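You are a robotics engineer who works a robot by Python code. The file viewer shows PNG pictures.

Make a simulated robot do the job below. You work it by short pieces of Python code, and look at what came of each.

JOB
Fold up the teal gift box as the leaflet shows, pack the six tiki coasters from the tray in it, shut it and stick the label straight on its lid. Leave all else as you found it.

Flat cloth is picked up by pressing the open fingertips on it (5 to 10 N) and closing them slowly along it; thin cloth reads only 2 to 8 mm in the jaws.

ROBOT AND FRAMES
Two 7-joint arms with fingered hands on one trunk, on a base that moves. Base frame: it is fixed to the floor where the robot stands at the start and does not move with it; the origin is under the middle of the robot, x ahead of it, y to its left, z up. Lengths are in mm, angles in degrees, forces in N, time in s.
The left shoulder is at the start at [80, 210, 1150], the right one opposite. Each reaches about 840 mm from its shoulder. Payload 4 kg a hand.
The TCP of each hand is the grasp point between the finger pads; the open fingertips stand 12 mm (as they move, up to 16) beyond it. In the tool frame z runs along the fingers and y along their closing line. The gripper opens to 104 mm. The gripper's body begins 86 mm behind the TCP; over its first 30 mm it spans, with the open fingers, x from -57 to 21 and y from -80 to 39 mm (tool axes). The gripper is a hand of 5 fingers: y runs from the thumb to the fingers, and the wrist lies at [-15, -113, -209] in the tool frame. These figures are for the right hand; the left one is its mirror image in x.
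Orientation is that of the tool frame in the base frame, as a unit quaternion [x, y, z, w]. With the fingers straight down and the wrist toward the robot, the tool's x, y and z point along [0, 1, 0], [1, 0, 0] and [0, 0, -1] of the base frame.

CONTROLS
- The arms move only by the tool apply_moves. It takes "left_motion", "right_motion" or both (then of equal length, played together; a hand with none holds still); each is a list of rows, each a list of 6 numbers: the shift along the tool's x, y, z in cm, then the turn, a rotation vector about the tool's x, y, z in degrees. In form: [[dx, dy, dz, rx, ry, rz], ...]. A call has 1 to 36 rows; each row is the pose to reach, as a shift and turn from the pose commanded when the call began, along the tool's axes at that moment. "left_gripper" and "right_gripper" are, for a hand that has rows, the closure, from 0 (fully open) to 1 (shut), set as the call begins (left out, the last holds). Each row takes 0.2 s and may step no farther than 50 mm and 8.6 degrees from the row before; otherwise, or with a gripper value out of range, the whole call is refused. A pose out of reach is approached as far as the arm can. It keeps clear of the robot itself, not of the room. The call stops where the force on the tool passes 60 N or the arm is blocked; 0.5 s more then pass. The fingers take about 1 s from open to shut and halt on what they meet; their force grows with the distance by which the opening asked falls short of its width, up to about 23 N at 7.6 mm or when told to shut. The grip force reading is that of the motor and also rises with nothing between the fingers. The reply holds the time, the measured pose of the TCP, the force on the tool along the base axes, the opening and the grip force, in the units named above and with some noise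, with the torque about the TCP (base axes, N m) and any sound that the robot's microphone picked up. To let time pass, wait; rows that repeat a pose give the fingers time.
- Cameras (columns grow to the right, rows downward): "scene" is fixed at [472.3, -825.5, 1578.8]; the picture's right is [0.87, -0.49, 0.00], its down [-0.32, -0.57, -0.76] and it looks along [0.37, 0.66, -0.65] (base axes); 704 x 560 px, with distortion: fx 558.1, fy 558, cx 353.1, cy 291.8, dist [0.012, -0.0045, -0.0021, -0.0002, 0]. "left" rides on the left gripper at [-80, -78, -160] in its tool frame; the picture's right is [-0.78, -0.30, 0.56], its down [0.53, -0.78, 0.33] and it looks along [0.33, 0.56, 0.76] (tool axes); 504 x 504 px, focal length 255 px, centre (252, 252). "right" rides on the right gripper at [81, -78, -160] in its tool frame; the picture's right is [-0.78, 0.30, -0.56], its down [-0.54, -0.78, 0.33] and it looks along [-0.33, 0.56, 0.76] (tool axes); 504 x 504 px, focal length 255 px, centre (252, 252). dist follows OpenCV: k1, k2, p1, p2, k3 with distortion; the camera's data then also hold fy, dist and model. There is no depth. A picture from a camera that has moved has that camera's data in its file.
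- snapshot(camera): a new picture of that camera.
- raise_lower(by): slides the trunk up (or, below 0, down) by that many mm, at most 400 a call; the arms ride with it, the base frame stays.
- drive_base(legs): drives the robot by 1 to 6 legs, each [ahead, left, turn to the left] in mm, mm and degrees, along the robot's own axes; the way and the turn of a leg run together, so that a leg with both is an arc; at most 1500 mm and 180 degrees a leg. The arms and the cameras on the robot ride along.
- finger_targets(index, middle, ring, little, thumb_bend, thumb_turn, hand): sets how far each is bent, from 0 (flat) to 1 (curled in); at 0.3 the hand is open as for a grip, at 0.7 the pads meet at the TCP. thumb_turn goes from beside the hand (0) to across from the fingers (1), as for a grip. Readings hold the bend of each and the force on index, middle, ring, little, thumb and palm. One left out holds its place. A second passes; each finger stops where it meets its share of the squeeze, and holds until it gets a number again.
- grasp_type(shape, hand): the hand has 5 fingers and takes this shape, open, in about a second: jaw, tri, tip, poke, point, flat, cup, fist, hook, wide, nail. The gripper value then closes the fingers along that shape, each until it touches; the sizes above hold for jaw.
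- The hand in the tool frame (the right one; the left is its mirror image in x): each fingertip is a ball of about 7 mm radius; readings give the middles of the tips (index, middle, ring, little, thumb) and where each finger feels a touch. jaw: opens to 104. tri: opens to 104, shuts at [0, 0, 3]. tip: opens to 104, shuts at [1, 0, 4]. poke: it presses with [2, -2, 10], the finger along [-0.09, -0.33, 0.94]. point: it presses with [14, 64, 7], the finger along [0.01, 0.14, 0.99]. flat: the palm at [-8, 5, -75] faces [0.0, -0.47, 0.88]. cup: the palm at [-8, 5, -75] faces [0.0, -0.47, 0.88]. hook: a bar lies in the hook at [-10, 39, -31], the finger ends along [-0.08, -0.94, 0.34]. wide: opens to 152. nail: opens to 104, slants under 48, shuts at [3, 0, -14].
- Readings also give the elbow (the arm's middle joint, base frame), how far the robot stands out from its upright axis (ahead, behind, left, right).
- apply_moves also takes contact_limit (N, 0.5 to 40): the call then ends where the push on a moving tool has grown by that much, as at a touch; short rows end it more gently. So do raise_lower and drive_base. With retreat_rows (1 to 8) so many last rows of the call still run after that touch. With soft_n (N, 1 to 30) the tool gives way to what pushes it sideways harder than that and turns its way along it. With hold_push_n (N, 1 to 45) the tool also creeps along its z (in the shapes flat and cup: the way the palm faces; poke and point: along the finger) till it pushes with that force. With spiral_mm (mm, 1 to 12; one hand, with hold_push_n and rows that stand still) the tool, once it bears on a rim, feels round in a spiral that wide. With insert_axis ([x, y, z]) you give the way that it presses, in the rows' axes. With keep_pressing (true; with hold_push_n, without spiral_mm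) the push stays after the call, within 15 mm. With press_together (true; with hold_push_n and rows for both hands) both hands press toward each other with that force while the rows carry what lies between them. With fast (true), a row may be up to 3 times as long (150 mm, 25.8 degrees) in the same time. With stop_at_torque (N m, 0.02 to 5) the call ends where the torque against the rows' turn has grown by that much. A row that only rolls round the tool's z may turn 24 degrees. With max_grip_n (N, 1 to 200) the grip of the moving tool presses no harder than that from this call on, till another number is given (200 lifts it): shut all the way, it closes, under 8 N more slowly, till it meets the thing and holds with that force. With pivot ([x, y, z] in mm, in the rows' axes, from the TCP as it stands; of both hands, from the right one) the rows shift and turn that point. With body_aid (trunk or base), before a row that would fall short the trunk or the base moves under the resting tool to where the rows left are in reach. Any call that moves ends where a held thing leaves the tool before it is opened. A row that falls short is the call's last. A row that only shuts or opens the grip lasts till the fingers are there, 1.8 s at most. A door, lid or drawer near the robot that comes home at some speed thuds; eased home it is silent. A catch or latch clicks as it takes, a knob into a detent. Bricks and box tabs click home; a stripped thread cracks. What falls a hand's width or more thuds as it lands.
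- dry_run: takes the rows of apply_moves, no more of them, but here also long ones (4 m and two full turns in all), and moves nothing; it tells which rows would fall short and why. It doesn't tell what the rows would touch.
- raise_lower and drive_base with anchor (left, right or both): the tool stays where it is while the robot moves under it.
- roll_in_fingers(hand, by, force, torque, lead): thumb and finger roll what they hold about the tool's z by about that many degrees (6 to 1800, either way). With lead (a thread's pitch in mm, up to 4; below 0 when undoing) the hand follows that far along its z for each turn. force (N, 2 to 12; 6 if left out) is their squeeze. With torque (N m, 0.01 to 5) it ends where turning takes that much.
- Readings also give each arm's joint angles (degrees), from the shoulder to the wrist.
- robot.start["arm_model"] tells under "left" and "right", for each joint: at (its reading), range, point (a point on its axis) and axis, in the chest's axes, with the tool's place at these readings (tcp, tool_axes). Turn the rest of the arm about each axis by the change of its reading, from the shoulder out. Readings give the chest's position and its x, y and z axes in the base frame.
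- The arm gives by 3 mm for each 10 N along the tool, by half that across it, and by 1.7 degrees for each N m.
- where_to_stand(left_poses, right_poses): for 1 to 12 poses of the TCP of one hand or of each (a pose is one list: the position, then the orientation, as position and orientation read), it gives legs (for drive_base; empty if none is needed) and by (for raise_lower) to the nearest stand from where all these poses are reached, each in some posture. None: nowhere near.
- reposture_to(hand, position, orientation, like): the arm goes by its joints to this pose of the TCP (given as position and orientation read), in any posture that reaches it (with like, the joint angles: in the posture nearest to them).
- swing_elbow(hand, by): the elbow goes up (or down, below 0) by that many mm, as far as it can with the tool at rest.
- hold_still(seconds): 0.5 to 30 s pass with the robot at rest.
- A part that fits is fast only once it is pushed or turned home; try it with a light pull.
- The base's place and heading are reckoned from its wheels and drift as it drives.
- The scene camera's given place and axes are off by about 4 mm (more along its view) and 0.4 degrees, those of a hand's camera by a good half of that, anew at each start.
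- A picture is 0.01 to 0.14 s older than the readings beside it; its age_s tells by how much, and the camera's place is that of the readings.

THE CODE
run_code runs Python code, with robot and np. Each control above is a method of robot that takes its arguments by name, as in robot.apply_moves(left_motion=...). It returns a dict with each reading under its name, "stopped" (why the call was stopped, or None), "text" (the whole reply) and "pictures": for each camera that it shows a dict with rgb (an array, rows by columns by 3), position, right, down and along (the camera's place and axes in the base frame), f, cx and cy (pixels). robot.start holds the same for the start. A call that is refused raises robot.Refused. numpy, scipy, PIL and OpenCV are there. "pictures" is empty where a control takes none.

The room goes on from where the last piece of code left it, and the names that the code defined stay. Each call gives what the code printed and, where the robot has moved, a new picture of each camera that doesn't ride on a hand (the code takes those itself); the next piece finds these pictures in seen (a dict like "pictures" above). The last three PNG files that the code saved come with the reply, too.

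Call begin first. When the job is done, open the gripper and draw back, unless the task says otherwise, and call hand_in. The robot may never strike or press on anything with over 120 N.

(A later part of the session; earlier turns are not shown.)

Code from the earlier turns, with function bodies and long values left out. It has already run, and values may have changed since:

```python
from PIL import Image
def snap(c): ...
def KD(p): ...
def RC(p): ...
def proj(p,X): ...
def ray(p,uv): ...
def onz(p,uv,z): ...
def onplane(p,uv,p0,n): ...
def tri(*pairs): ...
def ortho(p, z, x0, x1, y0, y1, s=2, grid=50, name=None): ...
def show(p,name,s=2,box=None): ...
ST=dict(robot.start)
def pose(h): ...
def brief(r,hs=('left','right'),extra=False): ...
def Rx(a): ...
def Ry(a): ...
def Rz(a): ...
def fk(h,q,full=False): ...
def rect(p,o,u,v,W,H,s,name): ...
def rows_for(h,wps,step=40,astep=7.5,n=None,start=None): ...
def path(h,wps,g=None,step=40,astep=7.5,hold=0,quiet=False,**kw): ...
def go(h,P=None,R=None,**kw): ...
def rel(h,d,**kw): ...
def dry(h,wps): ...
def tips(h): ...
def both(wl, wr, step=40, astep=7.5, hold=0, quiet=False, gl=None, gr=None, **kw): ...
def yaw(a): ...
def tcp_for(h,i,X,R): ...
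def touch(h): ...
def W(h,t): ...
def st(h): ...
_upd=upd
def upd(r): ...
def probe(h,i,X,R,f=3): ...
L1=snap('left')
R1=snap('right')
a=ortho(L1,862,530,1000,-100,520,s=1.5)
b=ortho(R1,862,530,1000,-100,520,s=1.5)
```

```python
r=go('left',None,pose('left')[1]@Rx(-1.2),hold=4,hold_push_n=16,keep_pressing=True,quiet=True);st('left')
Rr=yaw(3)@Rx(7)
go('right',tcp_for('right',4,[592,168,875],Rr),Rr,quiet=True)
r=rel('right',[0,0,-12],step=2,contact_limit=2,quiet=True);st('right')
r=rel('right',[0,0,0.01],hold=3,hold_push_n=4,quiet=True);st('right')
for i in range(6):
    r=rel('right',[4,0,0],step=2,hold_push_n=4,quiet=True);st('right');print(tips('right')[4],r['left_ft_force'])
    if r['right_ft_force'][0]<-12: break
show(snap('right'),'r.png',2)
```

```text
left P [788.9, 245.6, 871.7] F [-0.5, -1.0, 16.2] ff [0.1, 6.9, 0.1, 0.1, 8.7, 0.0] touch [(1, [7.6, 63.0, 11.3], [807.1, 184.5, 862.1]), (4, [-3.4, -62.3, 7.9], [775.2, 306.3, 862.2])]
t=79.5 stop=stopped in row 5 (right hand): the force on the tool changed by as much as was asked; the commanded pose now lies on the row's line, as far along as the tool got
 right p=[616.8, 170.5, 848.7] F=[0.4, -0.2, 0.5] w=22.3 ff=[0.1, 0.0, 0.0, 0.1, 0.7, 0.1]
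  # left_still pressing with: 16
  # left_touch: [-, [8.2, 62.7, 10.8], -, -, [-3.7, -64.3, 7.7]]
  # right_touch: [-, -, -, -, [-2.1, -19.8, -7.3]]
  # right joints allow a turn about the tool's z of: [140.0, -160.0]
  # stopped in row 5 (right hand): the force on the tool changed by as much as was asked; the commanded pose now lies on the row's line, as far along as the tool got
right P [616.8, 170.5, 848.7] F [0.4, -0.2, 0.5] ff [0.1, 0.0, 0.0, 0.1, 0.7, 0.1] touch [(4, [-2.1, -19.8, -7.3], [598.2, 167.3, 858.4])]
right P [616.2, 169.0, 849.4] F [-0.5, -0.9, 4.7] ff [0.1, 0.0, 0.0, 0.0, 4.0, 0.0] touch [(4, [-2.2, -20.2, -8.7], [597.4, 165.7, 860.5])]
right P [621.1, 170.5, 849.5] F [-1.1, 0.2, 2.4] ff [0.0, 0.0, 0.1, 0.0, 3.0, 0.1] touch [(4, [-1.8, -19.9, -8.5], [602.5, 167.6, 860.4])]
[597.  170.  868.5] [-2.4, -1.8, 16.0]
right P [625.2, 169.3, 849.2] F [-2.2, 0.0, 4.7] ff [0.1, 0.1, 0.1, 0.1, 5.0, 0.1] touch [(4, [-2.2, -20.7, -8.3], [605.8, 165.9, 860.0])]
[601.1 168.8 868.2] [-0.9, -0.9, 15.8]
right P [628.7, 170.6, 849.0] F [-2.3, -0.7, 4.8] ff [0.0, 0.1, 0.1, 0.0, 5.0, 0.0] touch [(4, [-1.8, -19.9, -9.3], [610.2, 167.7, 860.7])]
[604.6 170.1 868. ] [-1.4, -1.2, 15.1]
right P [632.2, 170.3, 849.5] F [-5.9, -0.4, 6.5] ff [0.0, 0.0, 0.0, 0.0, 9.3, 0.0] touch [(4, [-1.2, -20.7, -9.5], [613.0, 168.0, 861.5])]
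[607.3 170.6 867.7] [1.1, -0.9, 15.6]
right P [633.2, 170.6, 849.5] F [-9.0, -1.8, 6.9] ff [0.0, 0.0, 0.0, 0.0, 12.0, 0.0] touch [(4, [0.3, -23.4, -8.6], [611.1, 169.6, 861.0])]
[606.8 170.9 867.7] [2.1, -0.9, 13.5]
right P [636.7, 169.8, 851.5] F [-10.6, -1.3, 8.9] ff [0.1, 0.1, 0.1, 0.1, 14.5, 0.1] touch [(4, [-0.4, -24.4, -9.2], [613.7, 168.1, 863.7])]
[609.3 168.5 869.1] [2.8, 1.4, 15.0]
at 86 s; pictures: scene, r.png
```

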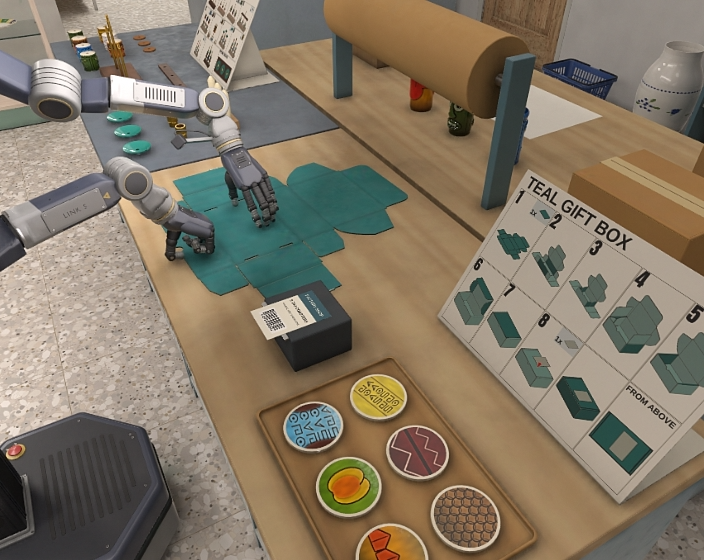

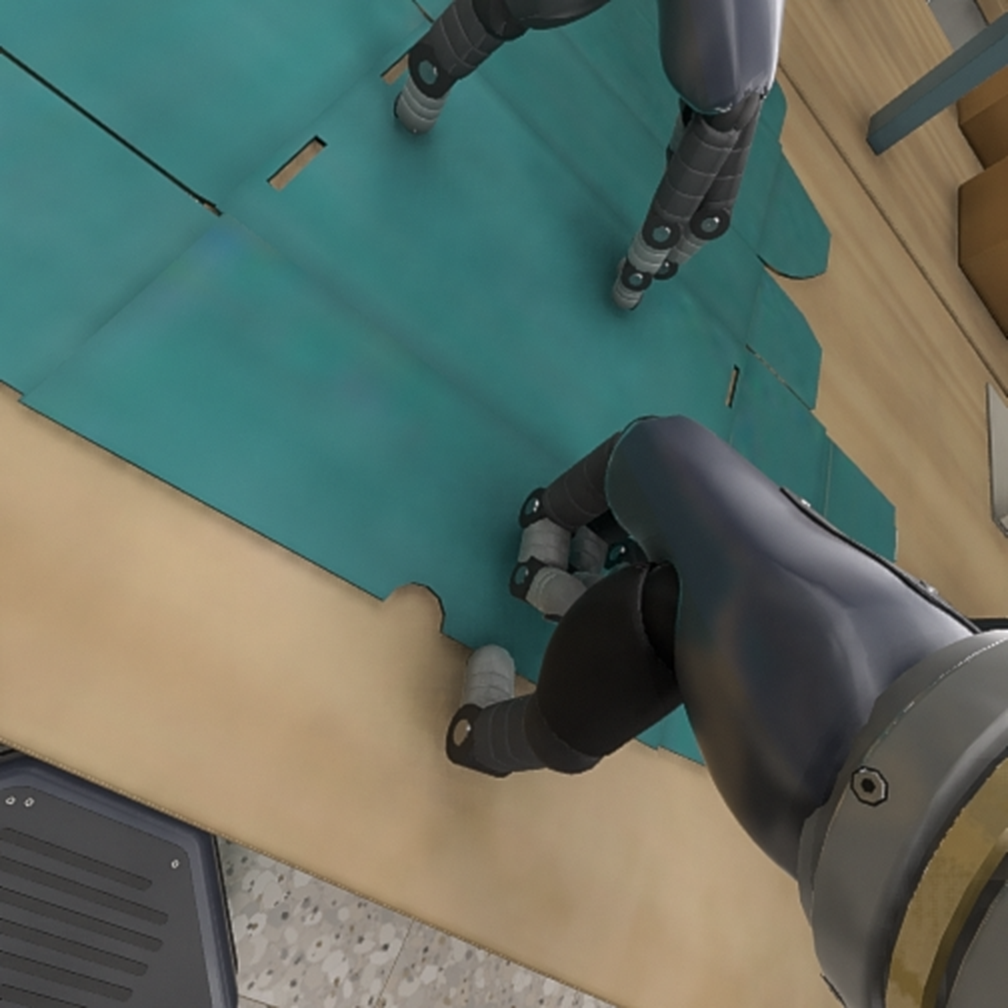

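```python
for i in range(4):
    r=rel('right',[2.5 if i==0 else 1.5,0,4],step=2,quiet=True);st('right');print(tips('right')[4],r['left_ft_force'])
show(snap('right'),'r.png',2)
```

```text
right P [640.9, 169.2, 853.1] F [-10.9, -2.0, 4.1] ff [0.0, 0.0, 0.1, 0.0, 12.6, 0.0] touch [(4, [-1.3, -25.4, -7.2], [616.8, 166.4, 863.5])]
[613.4 168.8 869.8] [3.6, 1.0, 15.6]
right P [641.3, 169.9, 856.0] F [-8.5, -2.6, -1.0] ff [0.0, 0.1, 0.0, 0.0, 8.4, 0.0] touch [(4, [-1.8, -25.3, -5.3], [617.0, 166.7, 864.5])]
[613.2 168.5 872.9] [3.3, 0.9, 16.8]
right P [643.9, 168.5, 858.4] F [-8.0, -1.9, -1.0] ff [0.0, 0.0, 0.0, 0.0, 7.8, 0.2] touch [(4, [-2.5, -24.2, -4.9], [620.7, 164.7, 866.3])]
[616.3 168.  875. ] [2.5, 0.9, 17.1]
right P [650.0, 170.0, 864.8] F [0.6, -0.2, -0.3] ff [0.0, 0.0, 0.1, 0.1, 0.0, 0.0] touch []
[625.1 170.7 883. ] [2.4, 0.3, 14.4]
at 92 s; pictures: scene, r.png
```

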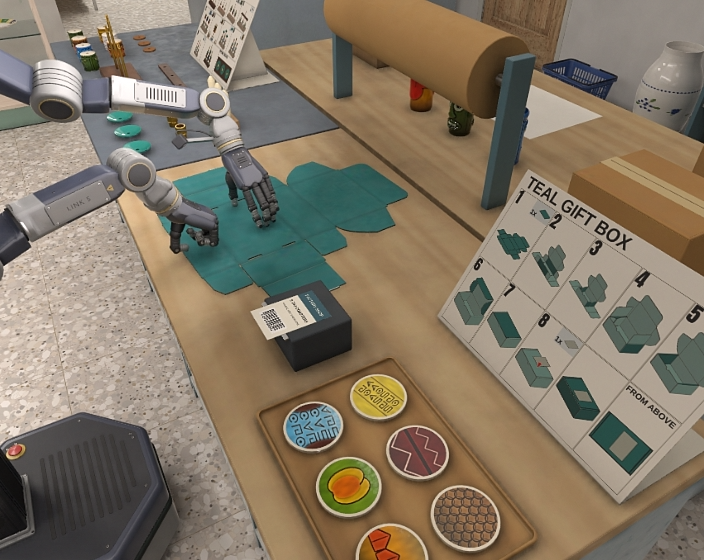

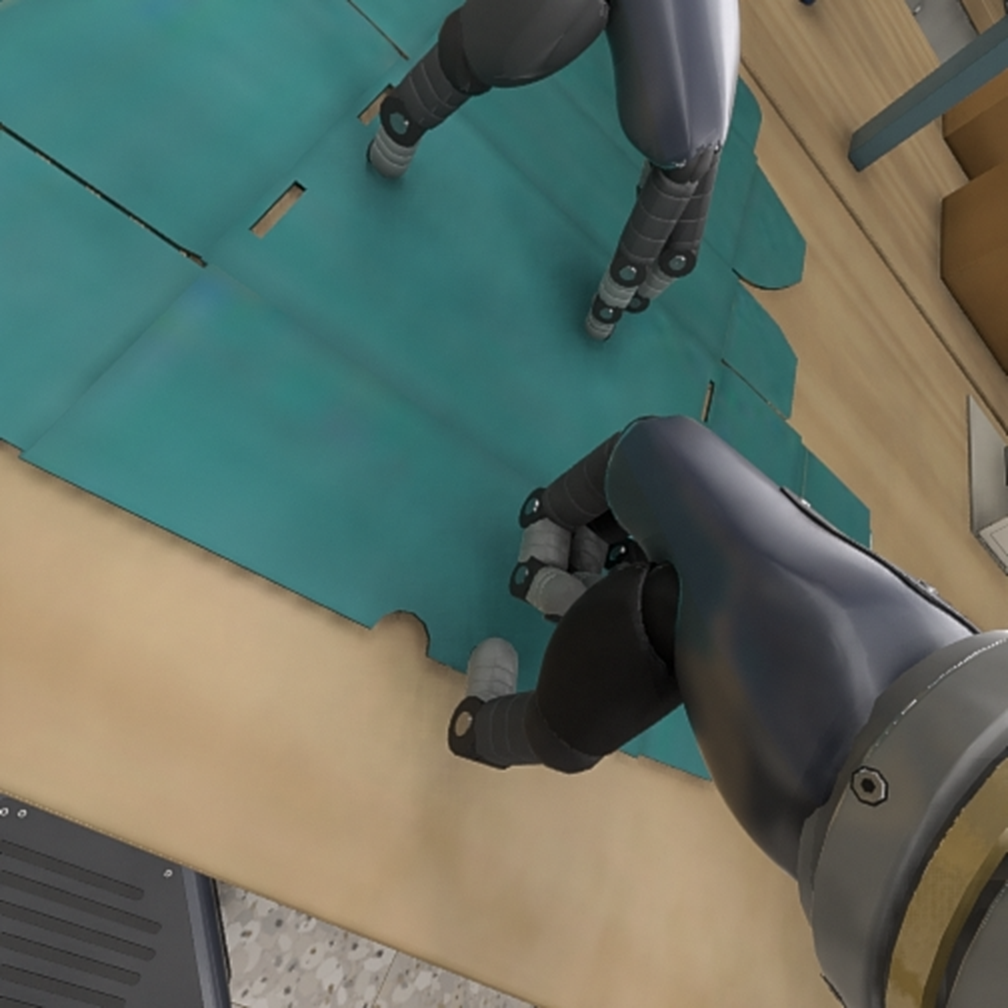

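```python
Rr=yaw(5)@Rx(7)
path('right',[(tcp_for('right',4,[598,168,884],Rr),Rr),(tcp_for('right',4,[598,168,874],Rr),Rr)],quiet=True)
show(snap('right'),'r0.png',4,(130,250,330,400))
r=rel('right',[0,0,-12],step=2,contact_limit=2,quiet=True)
r=rel('right',[0,0,0.01],hold=2,hold_push_n=3,quiet=True);st('right')
for i in range(6):
    r=rel('right',[4,0,0],step=2,hold_push_n=3,quiet=True);st('right');print(tips('right')[4],r['left_ft_force'])
    if r['right_ft_force'][0]<-5: break
show(snap('right'),'r.png',4,(130,250,330,400))
```

```text
t=96.5 stop=stopped in row 5 (right hand): the force on the tool changed by as much as was asked; the commanded pose now lies on the row's line, as far along as the tool got
 right p=[621.5, 168.5, 849.3] F=[-0.5, -0.6, 0.3] w=22.3 ff=[0.1, 0.1, 0.0, 0.0, 0.7, 0.0]
  # left_still pressing with: 16
  # left_touch: [-, [7.6, 63.6, 11.2], -, -, [-5.6, -64.3, 8.1]]
  # right_touch: [-, -, -, -, [-2.6, -19.7, -8.0]]
  # right joints allow a turn about the tool's z of: [130.0, -160.0]
  # stopped in row 5 (right hand): the force on the tool changed by as much as was asked; the commanded pose now lies on the row's line, as far along as the tool got
right P [620.8, 167.5, 848.9] F [-0.5, 0.0, 4.7] ff [0.0, 0.0, 0.1, 0.1, 3.9, 0.0] touch [(4, [-1.6, -20.0, -8.9], [602.2, 164.4, 860.2])]
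right P [624.4, 169.4, 849.5] F [-1.8, 0.8, 2.9] ff [0.1, 0.0, 0.0, 0.1, 2.9, 0.0] touch [(4, [-2.1, -20.3, -8.3], [605.5, 165.7, 860.2])]
[600.4 169.2 869.1] [2.6, 0.6, 16.7]
right P [628.1, 168.6, 849.8] F [-1.5, -0.2, 4.8] ff [0.0, 0.0, 0.0, 0.1, 5.0, 0.0] touch [(4, [-1.8, -19.6, -9.0], [610.0, 165.3, 861.1])]
[604.1 168.4 869.4] [3.1, 0.4, 17.2]
right P [632.2, 169.4, 848.9] F [-1.3, -0.3, 3.1] ff [0.0, 0.0, 0.1, 0.0, 3.0, 0.1] touch [(4, [-2.4, -19.9, -7.9], [613.7, 165.5, 859.2])]
[608.2 169.2 868.5] [2.9, -0.3, 17.7]
right P [637.2, 168.3, 849.2] F [-1.6, -0.4, 4.5] ff [0.0, 0.0, 0.0, 0.1, 4.5, 0.1] touch [(4, [-2.9, -20.1, -8.6], [618.6, 163.9, 860.2])]
[613.2 168.1 868.8] [2.3, -0.7, 16.9]
right P [640.3, 168.2, 850.2] F [-2.5, -0.8, 4.6] ff [0.0, 0.0, 0.0, 0.0, 4.6, 0.0] touch [(4, [-0.7, -21.7, -8.0], [619.9, 165.8, 860.8])]
[615.7 167.5 869. ] [2.4, -1.3, 16.1]
right P [642.9, 168.2, 849.4] F [-9.3, -1.8, 7.9] ff [0.0, 0.0, 0.1, 0.0, 12.6, 0.1] touch [(4, [-0.5, -22.9, -9.0], [621.4, 165.9, 861.2])]
[617.5 169.  868. ] [4.6, -0.1, 15.5]
at 102 s; pictures: scene, r0.png, r.png
```

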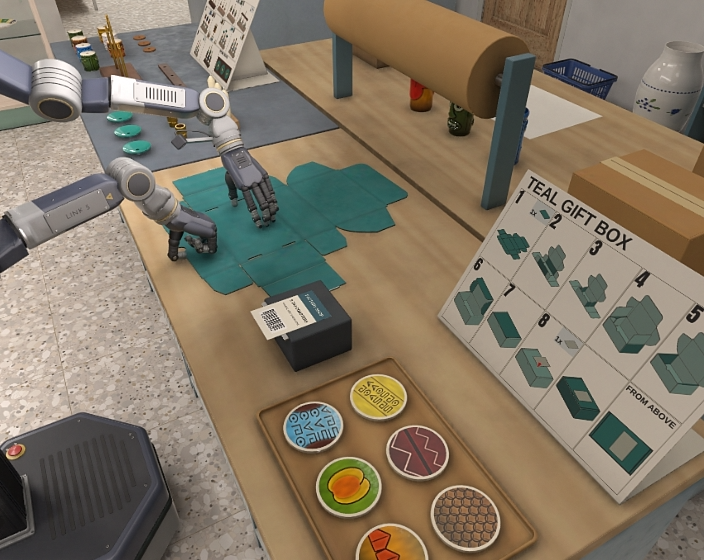

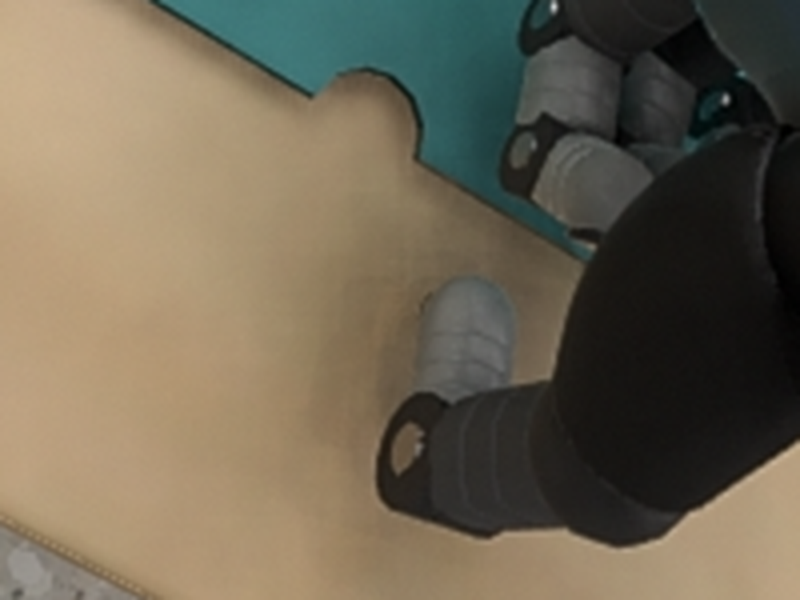

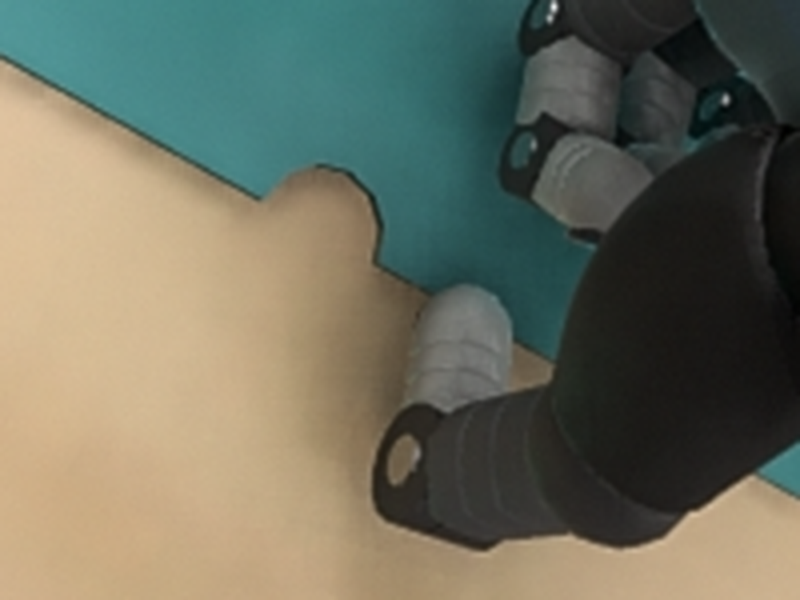

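```python
def pivpath(h,loc,steps):
    # loc: point in tool frame; steps: list of (world shift of the point, R)
    P,R=pose(h);X=P+R@np.array(loc)
    return [(X+np.array(d)-Rn@np.array(loc),Rn) for d,Rn in steps]
loc=[0,-21,-9]
for d,a in (([0,0,4],-8),([0.3,0,4],-8),([0.7,0,5],-8),([1.5,0,7],-5)):
    R=pose('right')[1]@Rx(a)
    r=path('right',pivpath('right',loc,[(d,R)]),step=2,astep=2,quiet=True);st('right');print(tips('right')[4],r['left_ft_force'])
show(snap('right'),'r.png',2)
```

```text
right P [644.4, 168.0, 854.3] F [-7.0, 0.4, 1.3] ff [0.0, 0.0, 0.0, 0.1, 7.7, 0.0] touch [(4, [-1.3, -23.2, -6.0], [621.3, 164.7, 859.9])]
[614.8 167.9 868. ] [4.4, -0.4, 14.8]
right P [645.4, 169.8, 860.3] F [-6.6, -1.6, -0.1] ff [0.0, 0.0, 0.0, 0.0, 7.6, 0.1] touch [(4, [-2.2, -24.4, -6.5], [620.6, 165.4, 863.0])]
[614.2 169.6 869.9] [2.3, -1.4, 16.3]
right P [648.4, 167.2, 868.0] F [-7.4, -2.1, -0.3] ff [0.0, 0.0, 0.1, 0.1, 7.6, 0.0] touch [(4, [-2.2, -24.3, -5.9], [623.7, 162.9, 866.5])]
[616.7 164.8 872.6] [3.6, 1.1, 16.5]
right P [650.9, 168.0, 878.2] F [0.8, -0.2, 0.4] ff [0.1, 0.0, 0.1, 0.0, 0.0, 0.1] touch []
[619.7 166.9 882.5] [1.1, 0.4, 17.1]
at 109 s; pictures: scene, r.png
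```

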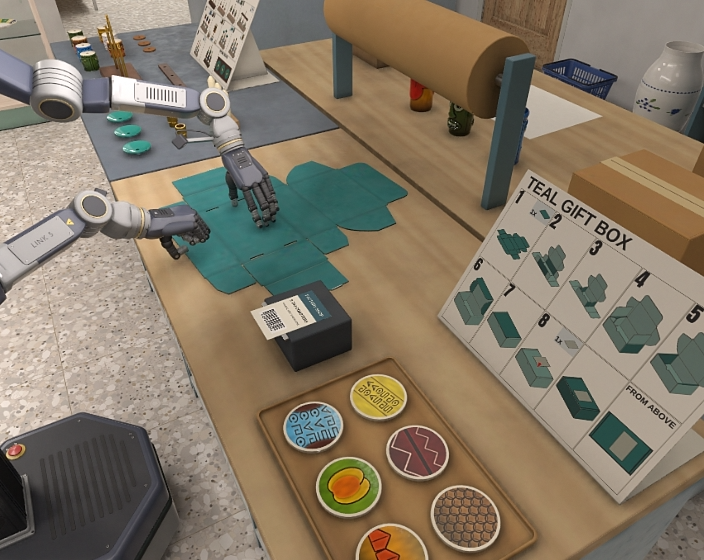

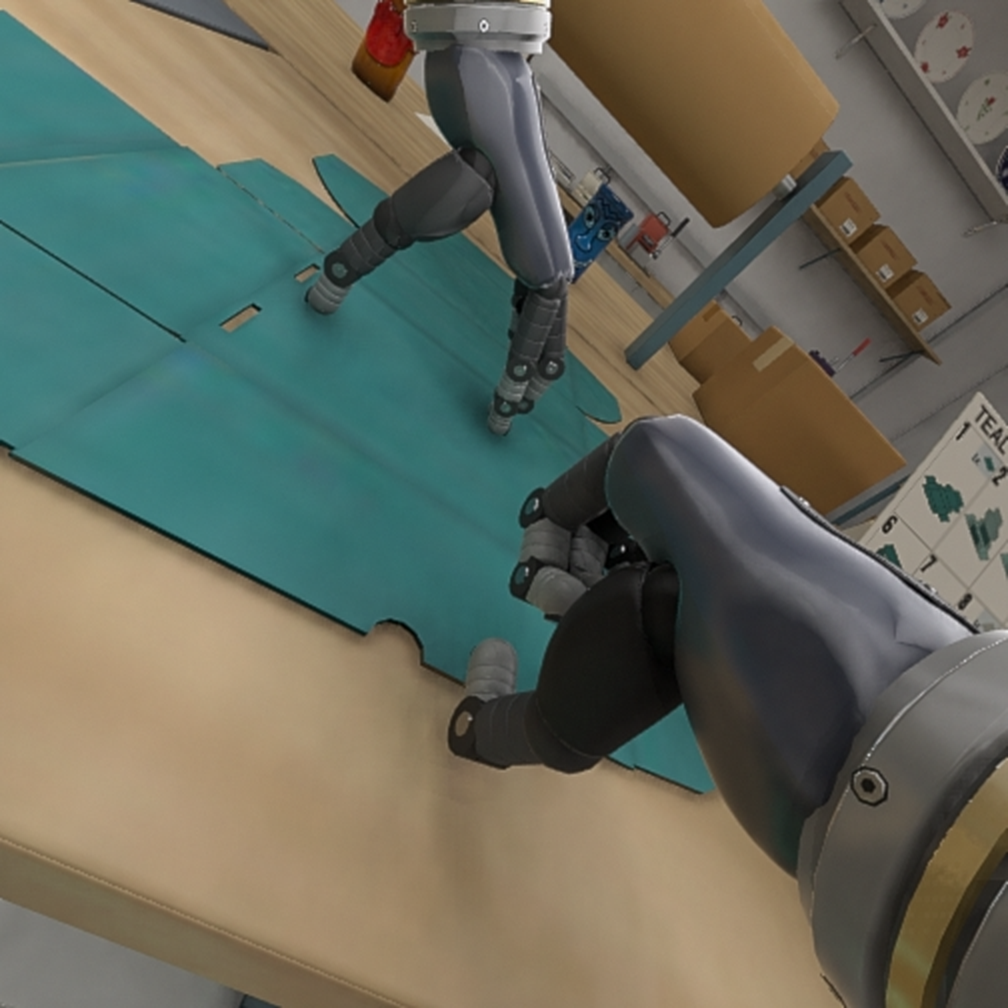

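```python
r=path('right',[(pose('right')[0]+[-10,0,40],None),([560,30,960],yaw(10))],quiet=True)
r=rel('left',[0,0,50],quiet=True)
r=upd(robot.grasp_type(shape='wide',hand='left'));print(r['left_fingertips'],r['left_bend'])
r=go('left',[775,205,890],yaw(-80),quiet=True)
L1=snap('left');R1=snap('right')
a=ortho(L1,862,530,1000,-100,520,s=1.5);b=ortho(R1,862,530,1000,-100,520,s=1.5)
Image.fromarray(np.vstack([a,b])).save('o.png')
print(tips('left'))
```

```text
[[-6.5, 81.8, -12.5], [10.9, 82.7, -13.4], [27.3, 82.8, -15.9], [44.8, 75.8, -35.0], [0.8, -82.8, -15.3]] [0.14, 0.17, 0.14, 0.02, 0.0, 1.0]
[[783.6 122.7 904.1]
 [800.3 124.9 902.4]
 [816.9 126.8 906.1]
 [833.4 135.7 927.3]
 [760.5 286.6 904.1]]
at 117 s; pictures: scene, o.png
```

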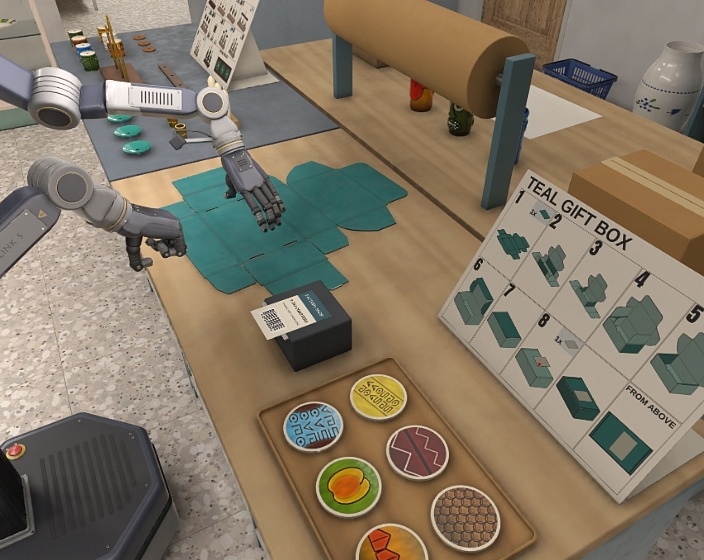

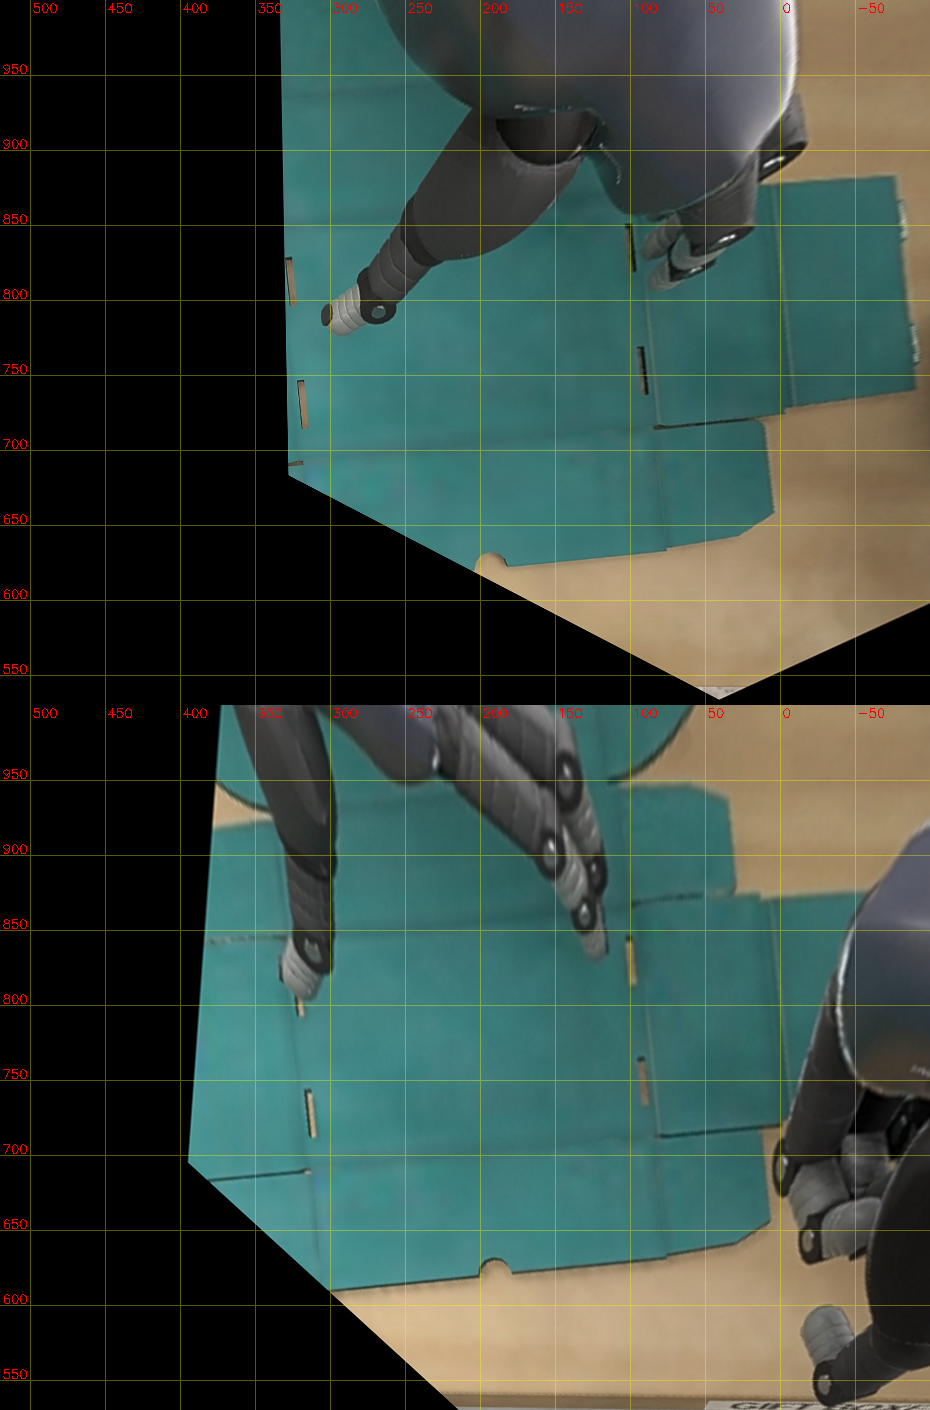

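```python
r=go('right',[520,0,980],yaw(10),quiet=True)
r=go('left',[785,205,864],yaw(-80)@Rx(-0.6),quiet=True)
r=rel('left',[0,0,-16],step=3,contact_limit=3,quiet=True)
r=rel('left',[0,0,0.01],hold=3,hold_push_n=7,quiet=True);st('left')
P,R=pose('left')
r=go('left',P+[-132,10,0],Rz(-5.7)@R,step=10,hold_push_n=7,quiet=True);st('left')
L1=snap('left');R1=snap('right')
a=ortho(L1,862,450,920,-100,520,s=1.5);b=ortho(R1,862,450,920,-100,520,s=1.5)
Image.fromarray(np.vstack([a,b])).save('o.png')
```

```text
t=120.0 stop=stopped in row 6 (left hand): the force on the tool changed by as much as was asked; the commanded pose now lies on the row's line, as far along as the tool got
 left p=[788.2, 206.5, 854.9] F=[0.4, -1.3, 2.2] w=151.4 ff=[0.0, 0.6, 0.0, 0.1, 0.6, 0.0]
  # left_touch: [-, [6.8, 87.7, -6.6], -, -, [0.3, -83.9, -8.3]]
  # left joints allow a turn about the tool's z of: [0.0, -130.0]
  # stopped in row 6 (left hand): the force on the tool changed by as much as was asked; the commanded pose now lies on the row's line, as far along as the tool got
left P [788.8, 205.3, 856.0] F [-1.4, 1.6, 7.7] ff [0.0, 4.8, 0.1, 0.0, 2.8, 0.1] touch [(1, [9.0, 86.5, -6.8], [812.4, 121.7, 864.1]), (4, [-0.5, -85.2, -8.7], [773.6, 289.3, 863.4])]
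left P [657.8, 214.6, 855.5] F [3.1, -0.9, 6.8] ff [0.0, 3.4, 0.1, 0.1, 4.5, 0.1] touch [(1, [8.7, 88.7, -6.7], [673.4, 126.9, 863.5]), (4, [0.3, -84.4, -9.6], [651.5, 298.9, 863.9])]
at 124 s; pictures: scene, o.png
```

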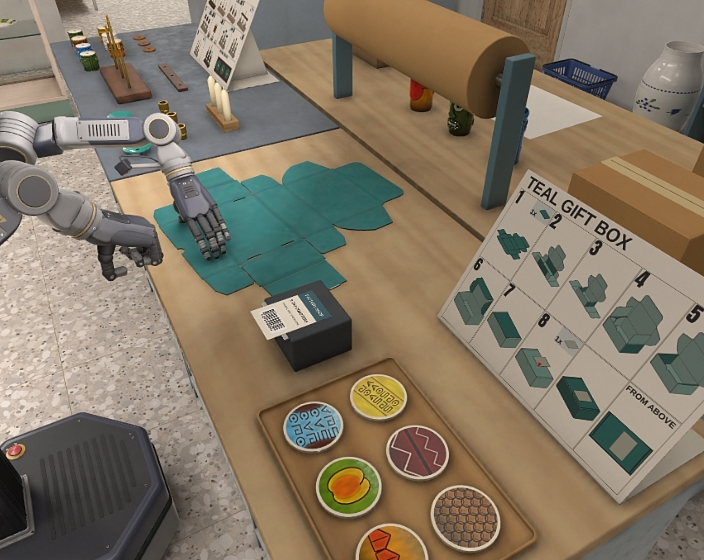

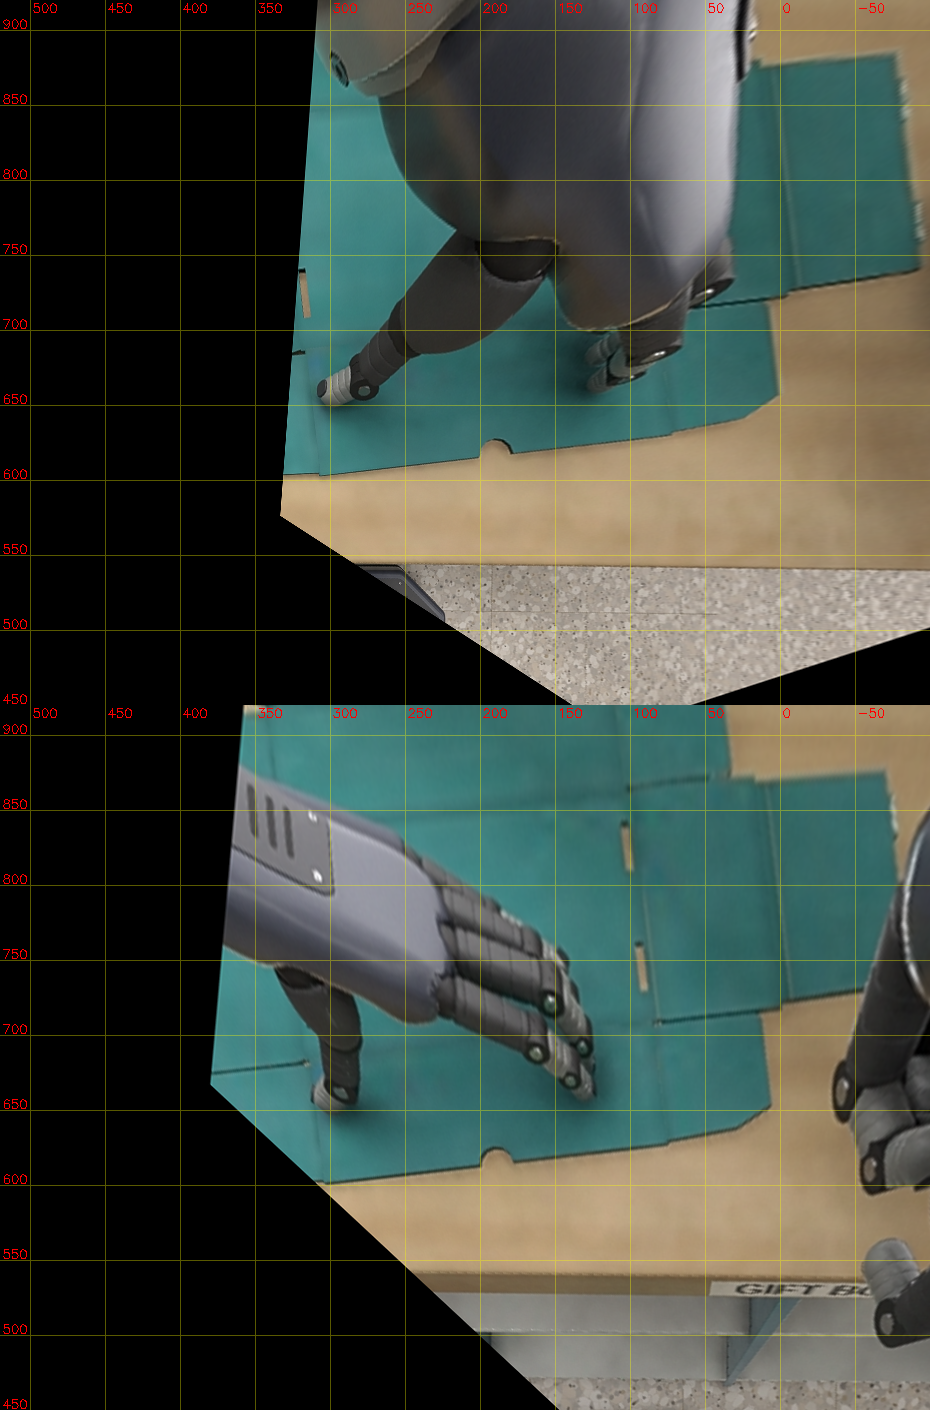

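```python
r=rel('left',[0,20,60],quiet=True)
r=upd(robot.grasp_type(shape='flat',hand='left'));print(r['left_fingertips'],r['left_bend'])
Rl=yaw(-40)
r=go('left',tcp_for('left',1,[790,205,885],Rl),Rl,quiet=True);print(tips('left'))
r=rel('left',[0,0,-24],step=3,contact_limit=3,quiet=True);st('left');print(tips('left'))
r=rel('left',[0,0,-1.5],hold=2,quiet=True);st('left')
r=rel('left',[-30,0,0],step=10,quiet=True);st('left')
S=snap('scene');ortho(S,862,450,1200,-120,580,s=1.2,name='o.png');
```

```text
[[-11.8, 95.3, -23.8], [9.5, 104.2, -17.4], [32.7, 98.6, -23.6], [53.2, 74.3, -34.3], [-52.1, 50.5, -45.0]] [0.02, 0.02, 0.0, 0.0, 0.32, 0.2]
[[769.3 193.2 894.1]
 [793.5 203.2 890.2]
 [800.1 226.  892.6]
 [799.1 256.  907.6]
 [719.7 197.5 916.2]]
left P [704.9, 261.8, 843.6] F [-0.5, -0.6, 1.7] ff [0.1, 1.6, 0.0, 0.0, 0.1, 0.1] touch [(1, [10.4, 109.3, -17.6], [795.0, 199.3, 862.2])]
[[770.2 190.6 869.5]
 [795.4 200.5 867.6]
 [801.1 223.3 868.1]
 [800.2 253.3 883. ]
 [720.6 195.  891.3]]
left P [704.9, 263.4, 844.5] F [-0.1, -1.8, 3.3] ff [0.1, 3.3, 0.0, 0.1, 0.0, 0.0] touch [(1, [10.9, 108.1, -17.0], [794.2, 201.9, 863.1])]
left P [676.5, 263.5, 846.7] F [2.7, -0.1, 5.3] ff [0.0, 4.6, 0.1, 0.0, 0.0, 0.1] touch [(1, [12.2, 105.9, -15.5], [765.3, 205.2, 864.5])]
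at 132 s; pictures: scene, o.png
```

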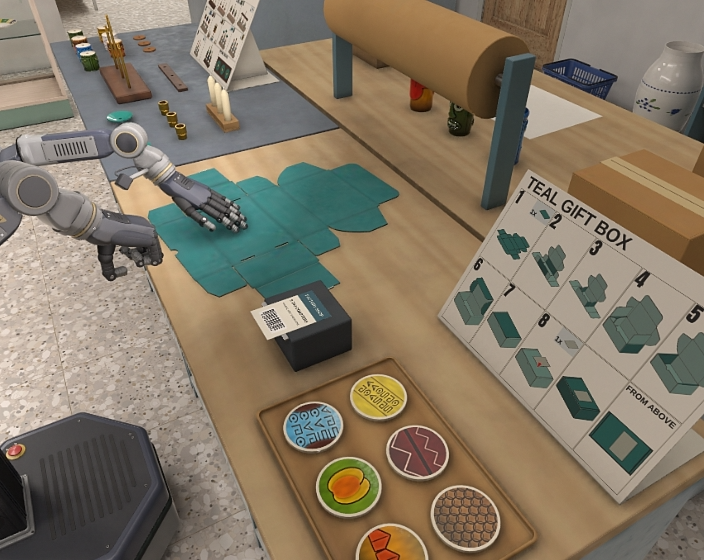

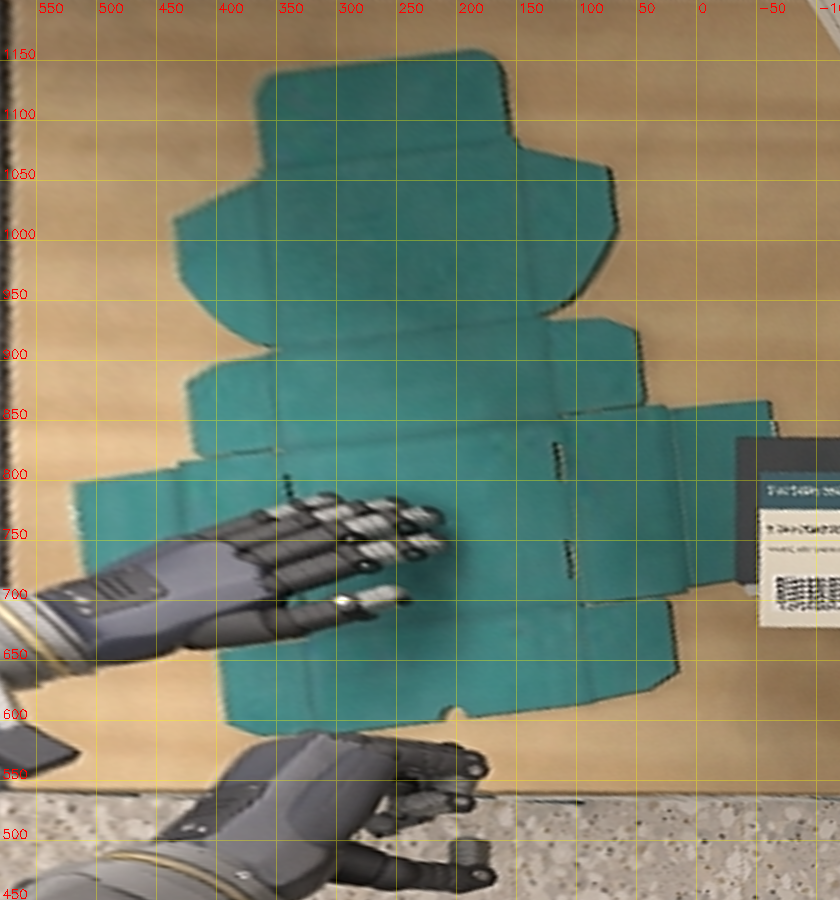

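```python
r=rel('left',[0,0,15],quiet=True)
Rl=yaw(-50)@Rx(-4)
r=go('left',tcp_for('left',1,[790,175,880],Rl),Rl,quiet=True)
r=rel('left',[0,0,-20],step=3,contact_limit=3,quiet=True)
r=rel('left',[0,0,-2],hold=1,quiet=True);st('left')
r=path('left',pivpath('left',ST['left_fingertips'][1],[([-115,0,0],Rz(-7)@pose('left')[1])]),step=10,quiet=True);st('left')
S=snap('scene');ortho(S,862,450,1200,-120,580,s=1.2,name='o.png');
```

```text
left P [720.3, 245.2, 838.8] F [-0.4, -0.2, 2.3] ff [0.0, 1.8, 0.0, 0.0, 0.0, 0.0] touch [(1, [10.8, 107.7, -15.0], [796.9, 170.8, 861.8])]
left P [614.0, 253.6, 841.8] F [0.9, 0.7, 2.3] ff [0.1, 2.4, 0.0, 0.0, 0.0, 0.1] touch [(1, [10.5, 104.8, -13.0], [679.8, 173.1, 863.1])]
at 140 s; pictures: scene, o.png
```

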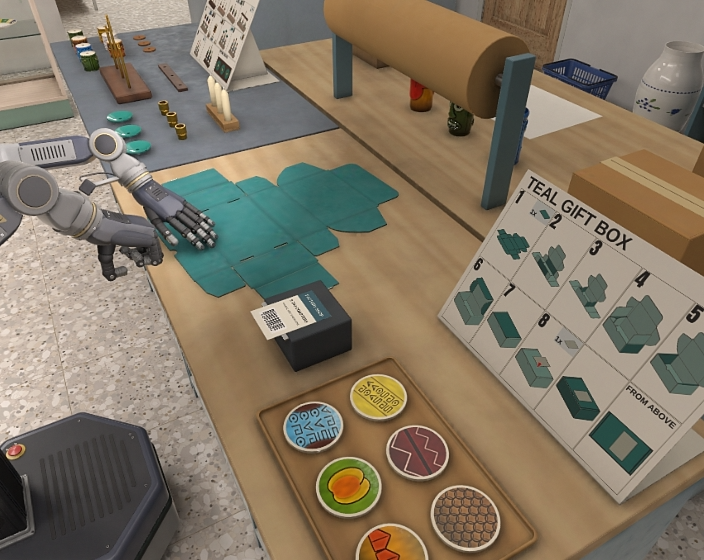

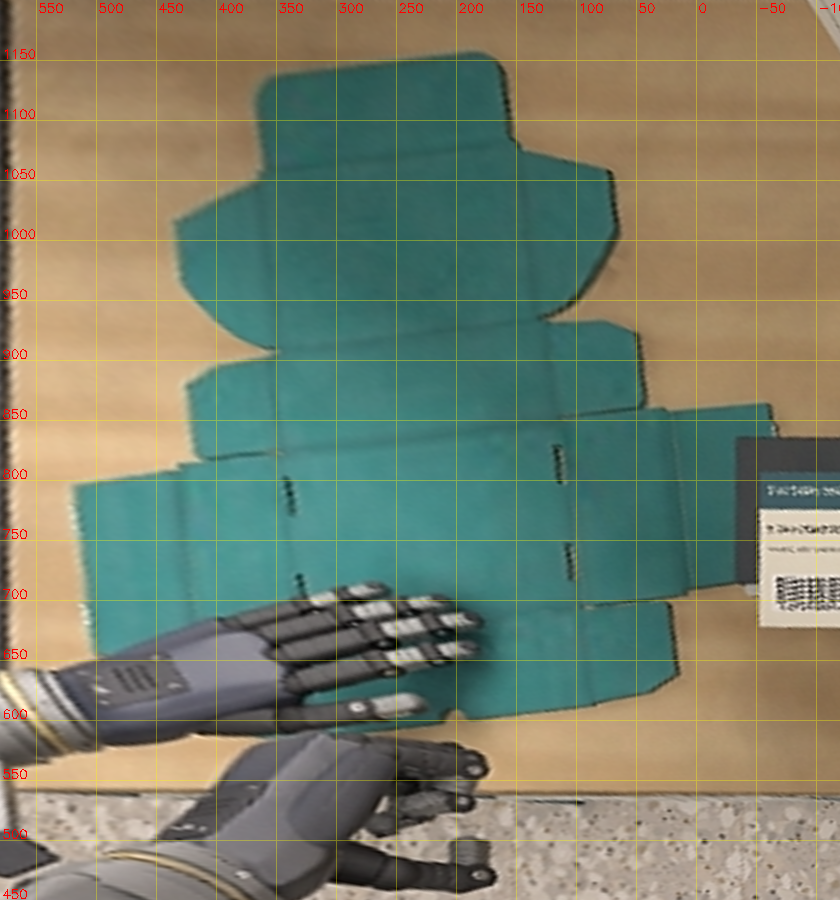

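```python
r=rel('left',[0,30,70],quiet=True)
for h in('left','right'): upd(robot.grasp_type(shape='poke',hand=h))
Rl=yaw(-5)@Rx(20);Rr=yaw(5)@Rx(20)
r=both([(tcp_for('left',0,[825,455,930],Rl),Rl)],[(tcp_for('right',0,[880,-25,960],Rr),Rr)]);brief(r,extra=True)
L1=snap('left');R1=snap('right')
a=ortho(L1,862,530,1000,-160,560,s=1.5);b=ortho(R1,862,530,1000,-160,560,s=1.5)
Image.fromarray(np.vstack([a,b])).save('o.png')
```

```text
t=147.2 stop=None
 left p=[830.6, 458.4, 933.8] F=[-0.4, 0.3, -0.1] w=0.0 ff=[0.1, 0.0, 0.0, 0.0, 0.0, 0.0]
 right p=[875.0, -25.9, 967.1] F=[-0.2, -0.4, 1.0] w=0.2 ff=[0.1, 0.1, 0.1, 0.0, 0.0, 0.0]
  # right hand out of reach, approached as far as the arm can: row 10 (row 10: joint 4 at its end (1 is at the shoulder); short by 8.0 mm and 1.0 degrees)
  # left joints allow a turn about the tool's z of: [20.0, -50.0]
  # right joints allow a turn about the tool's z of: [30.0, 0.0]
t=147.2 stop=None
 left p=[830.6, 458.4, 933.8] F=[-0.4, 0.3, -0.1] w=0.0 ff=[0.1, 0.0, 0.0, 0.0, 0.0, 0.0]
    j=[13.5, 61.1, -25.6, 30.6, 24.2, -72.2, -6.2] el=[493.8, 479.0, 1158.6] tips=[[-2.8, 0.8, 2.7], [9.8, -4.6, -47.5], [25.0, -7.0, -55.2], [36.9, -8.5, -60.7], [-5.9, -3.3, -41.6]]
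 right p=[875.0, -25.9, 967.1] F=[-0.2, -0.4, 1.0] w=0.2 ff=[0.1, 0.1, 0.1, 0.0, 0.0, 0.0]
    j=[2.4, 77.5, 36.5, 3.9, -32.9, -63.3, -10.8] el=[538.4, -7.9, 1235.7] tips=[[1.8, 0.9, 2.6], [-9.3, -3.7, -47.0], [-24.5, -7.1, -54.3], [-37.7, -7.8, -61.0], [6.6, -3.1, -41.2]]
  # right hand out of reach, approached as far as the arm can: row 10 (row 10: joint 4 at its end (1 is at the shoulder); short by 8.0 mm and 1.0 degrees)
  # left joints allow a turn about the tool's z of: [20.0, -50.0]
  # right joints allow a turn about the tool's z of: [30.0, 0.0]
at 147 s; pictures: scene, o.png
```

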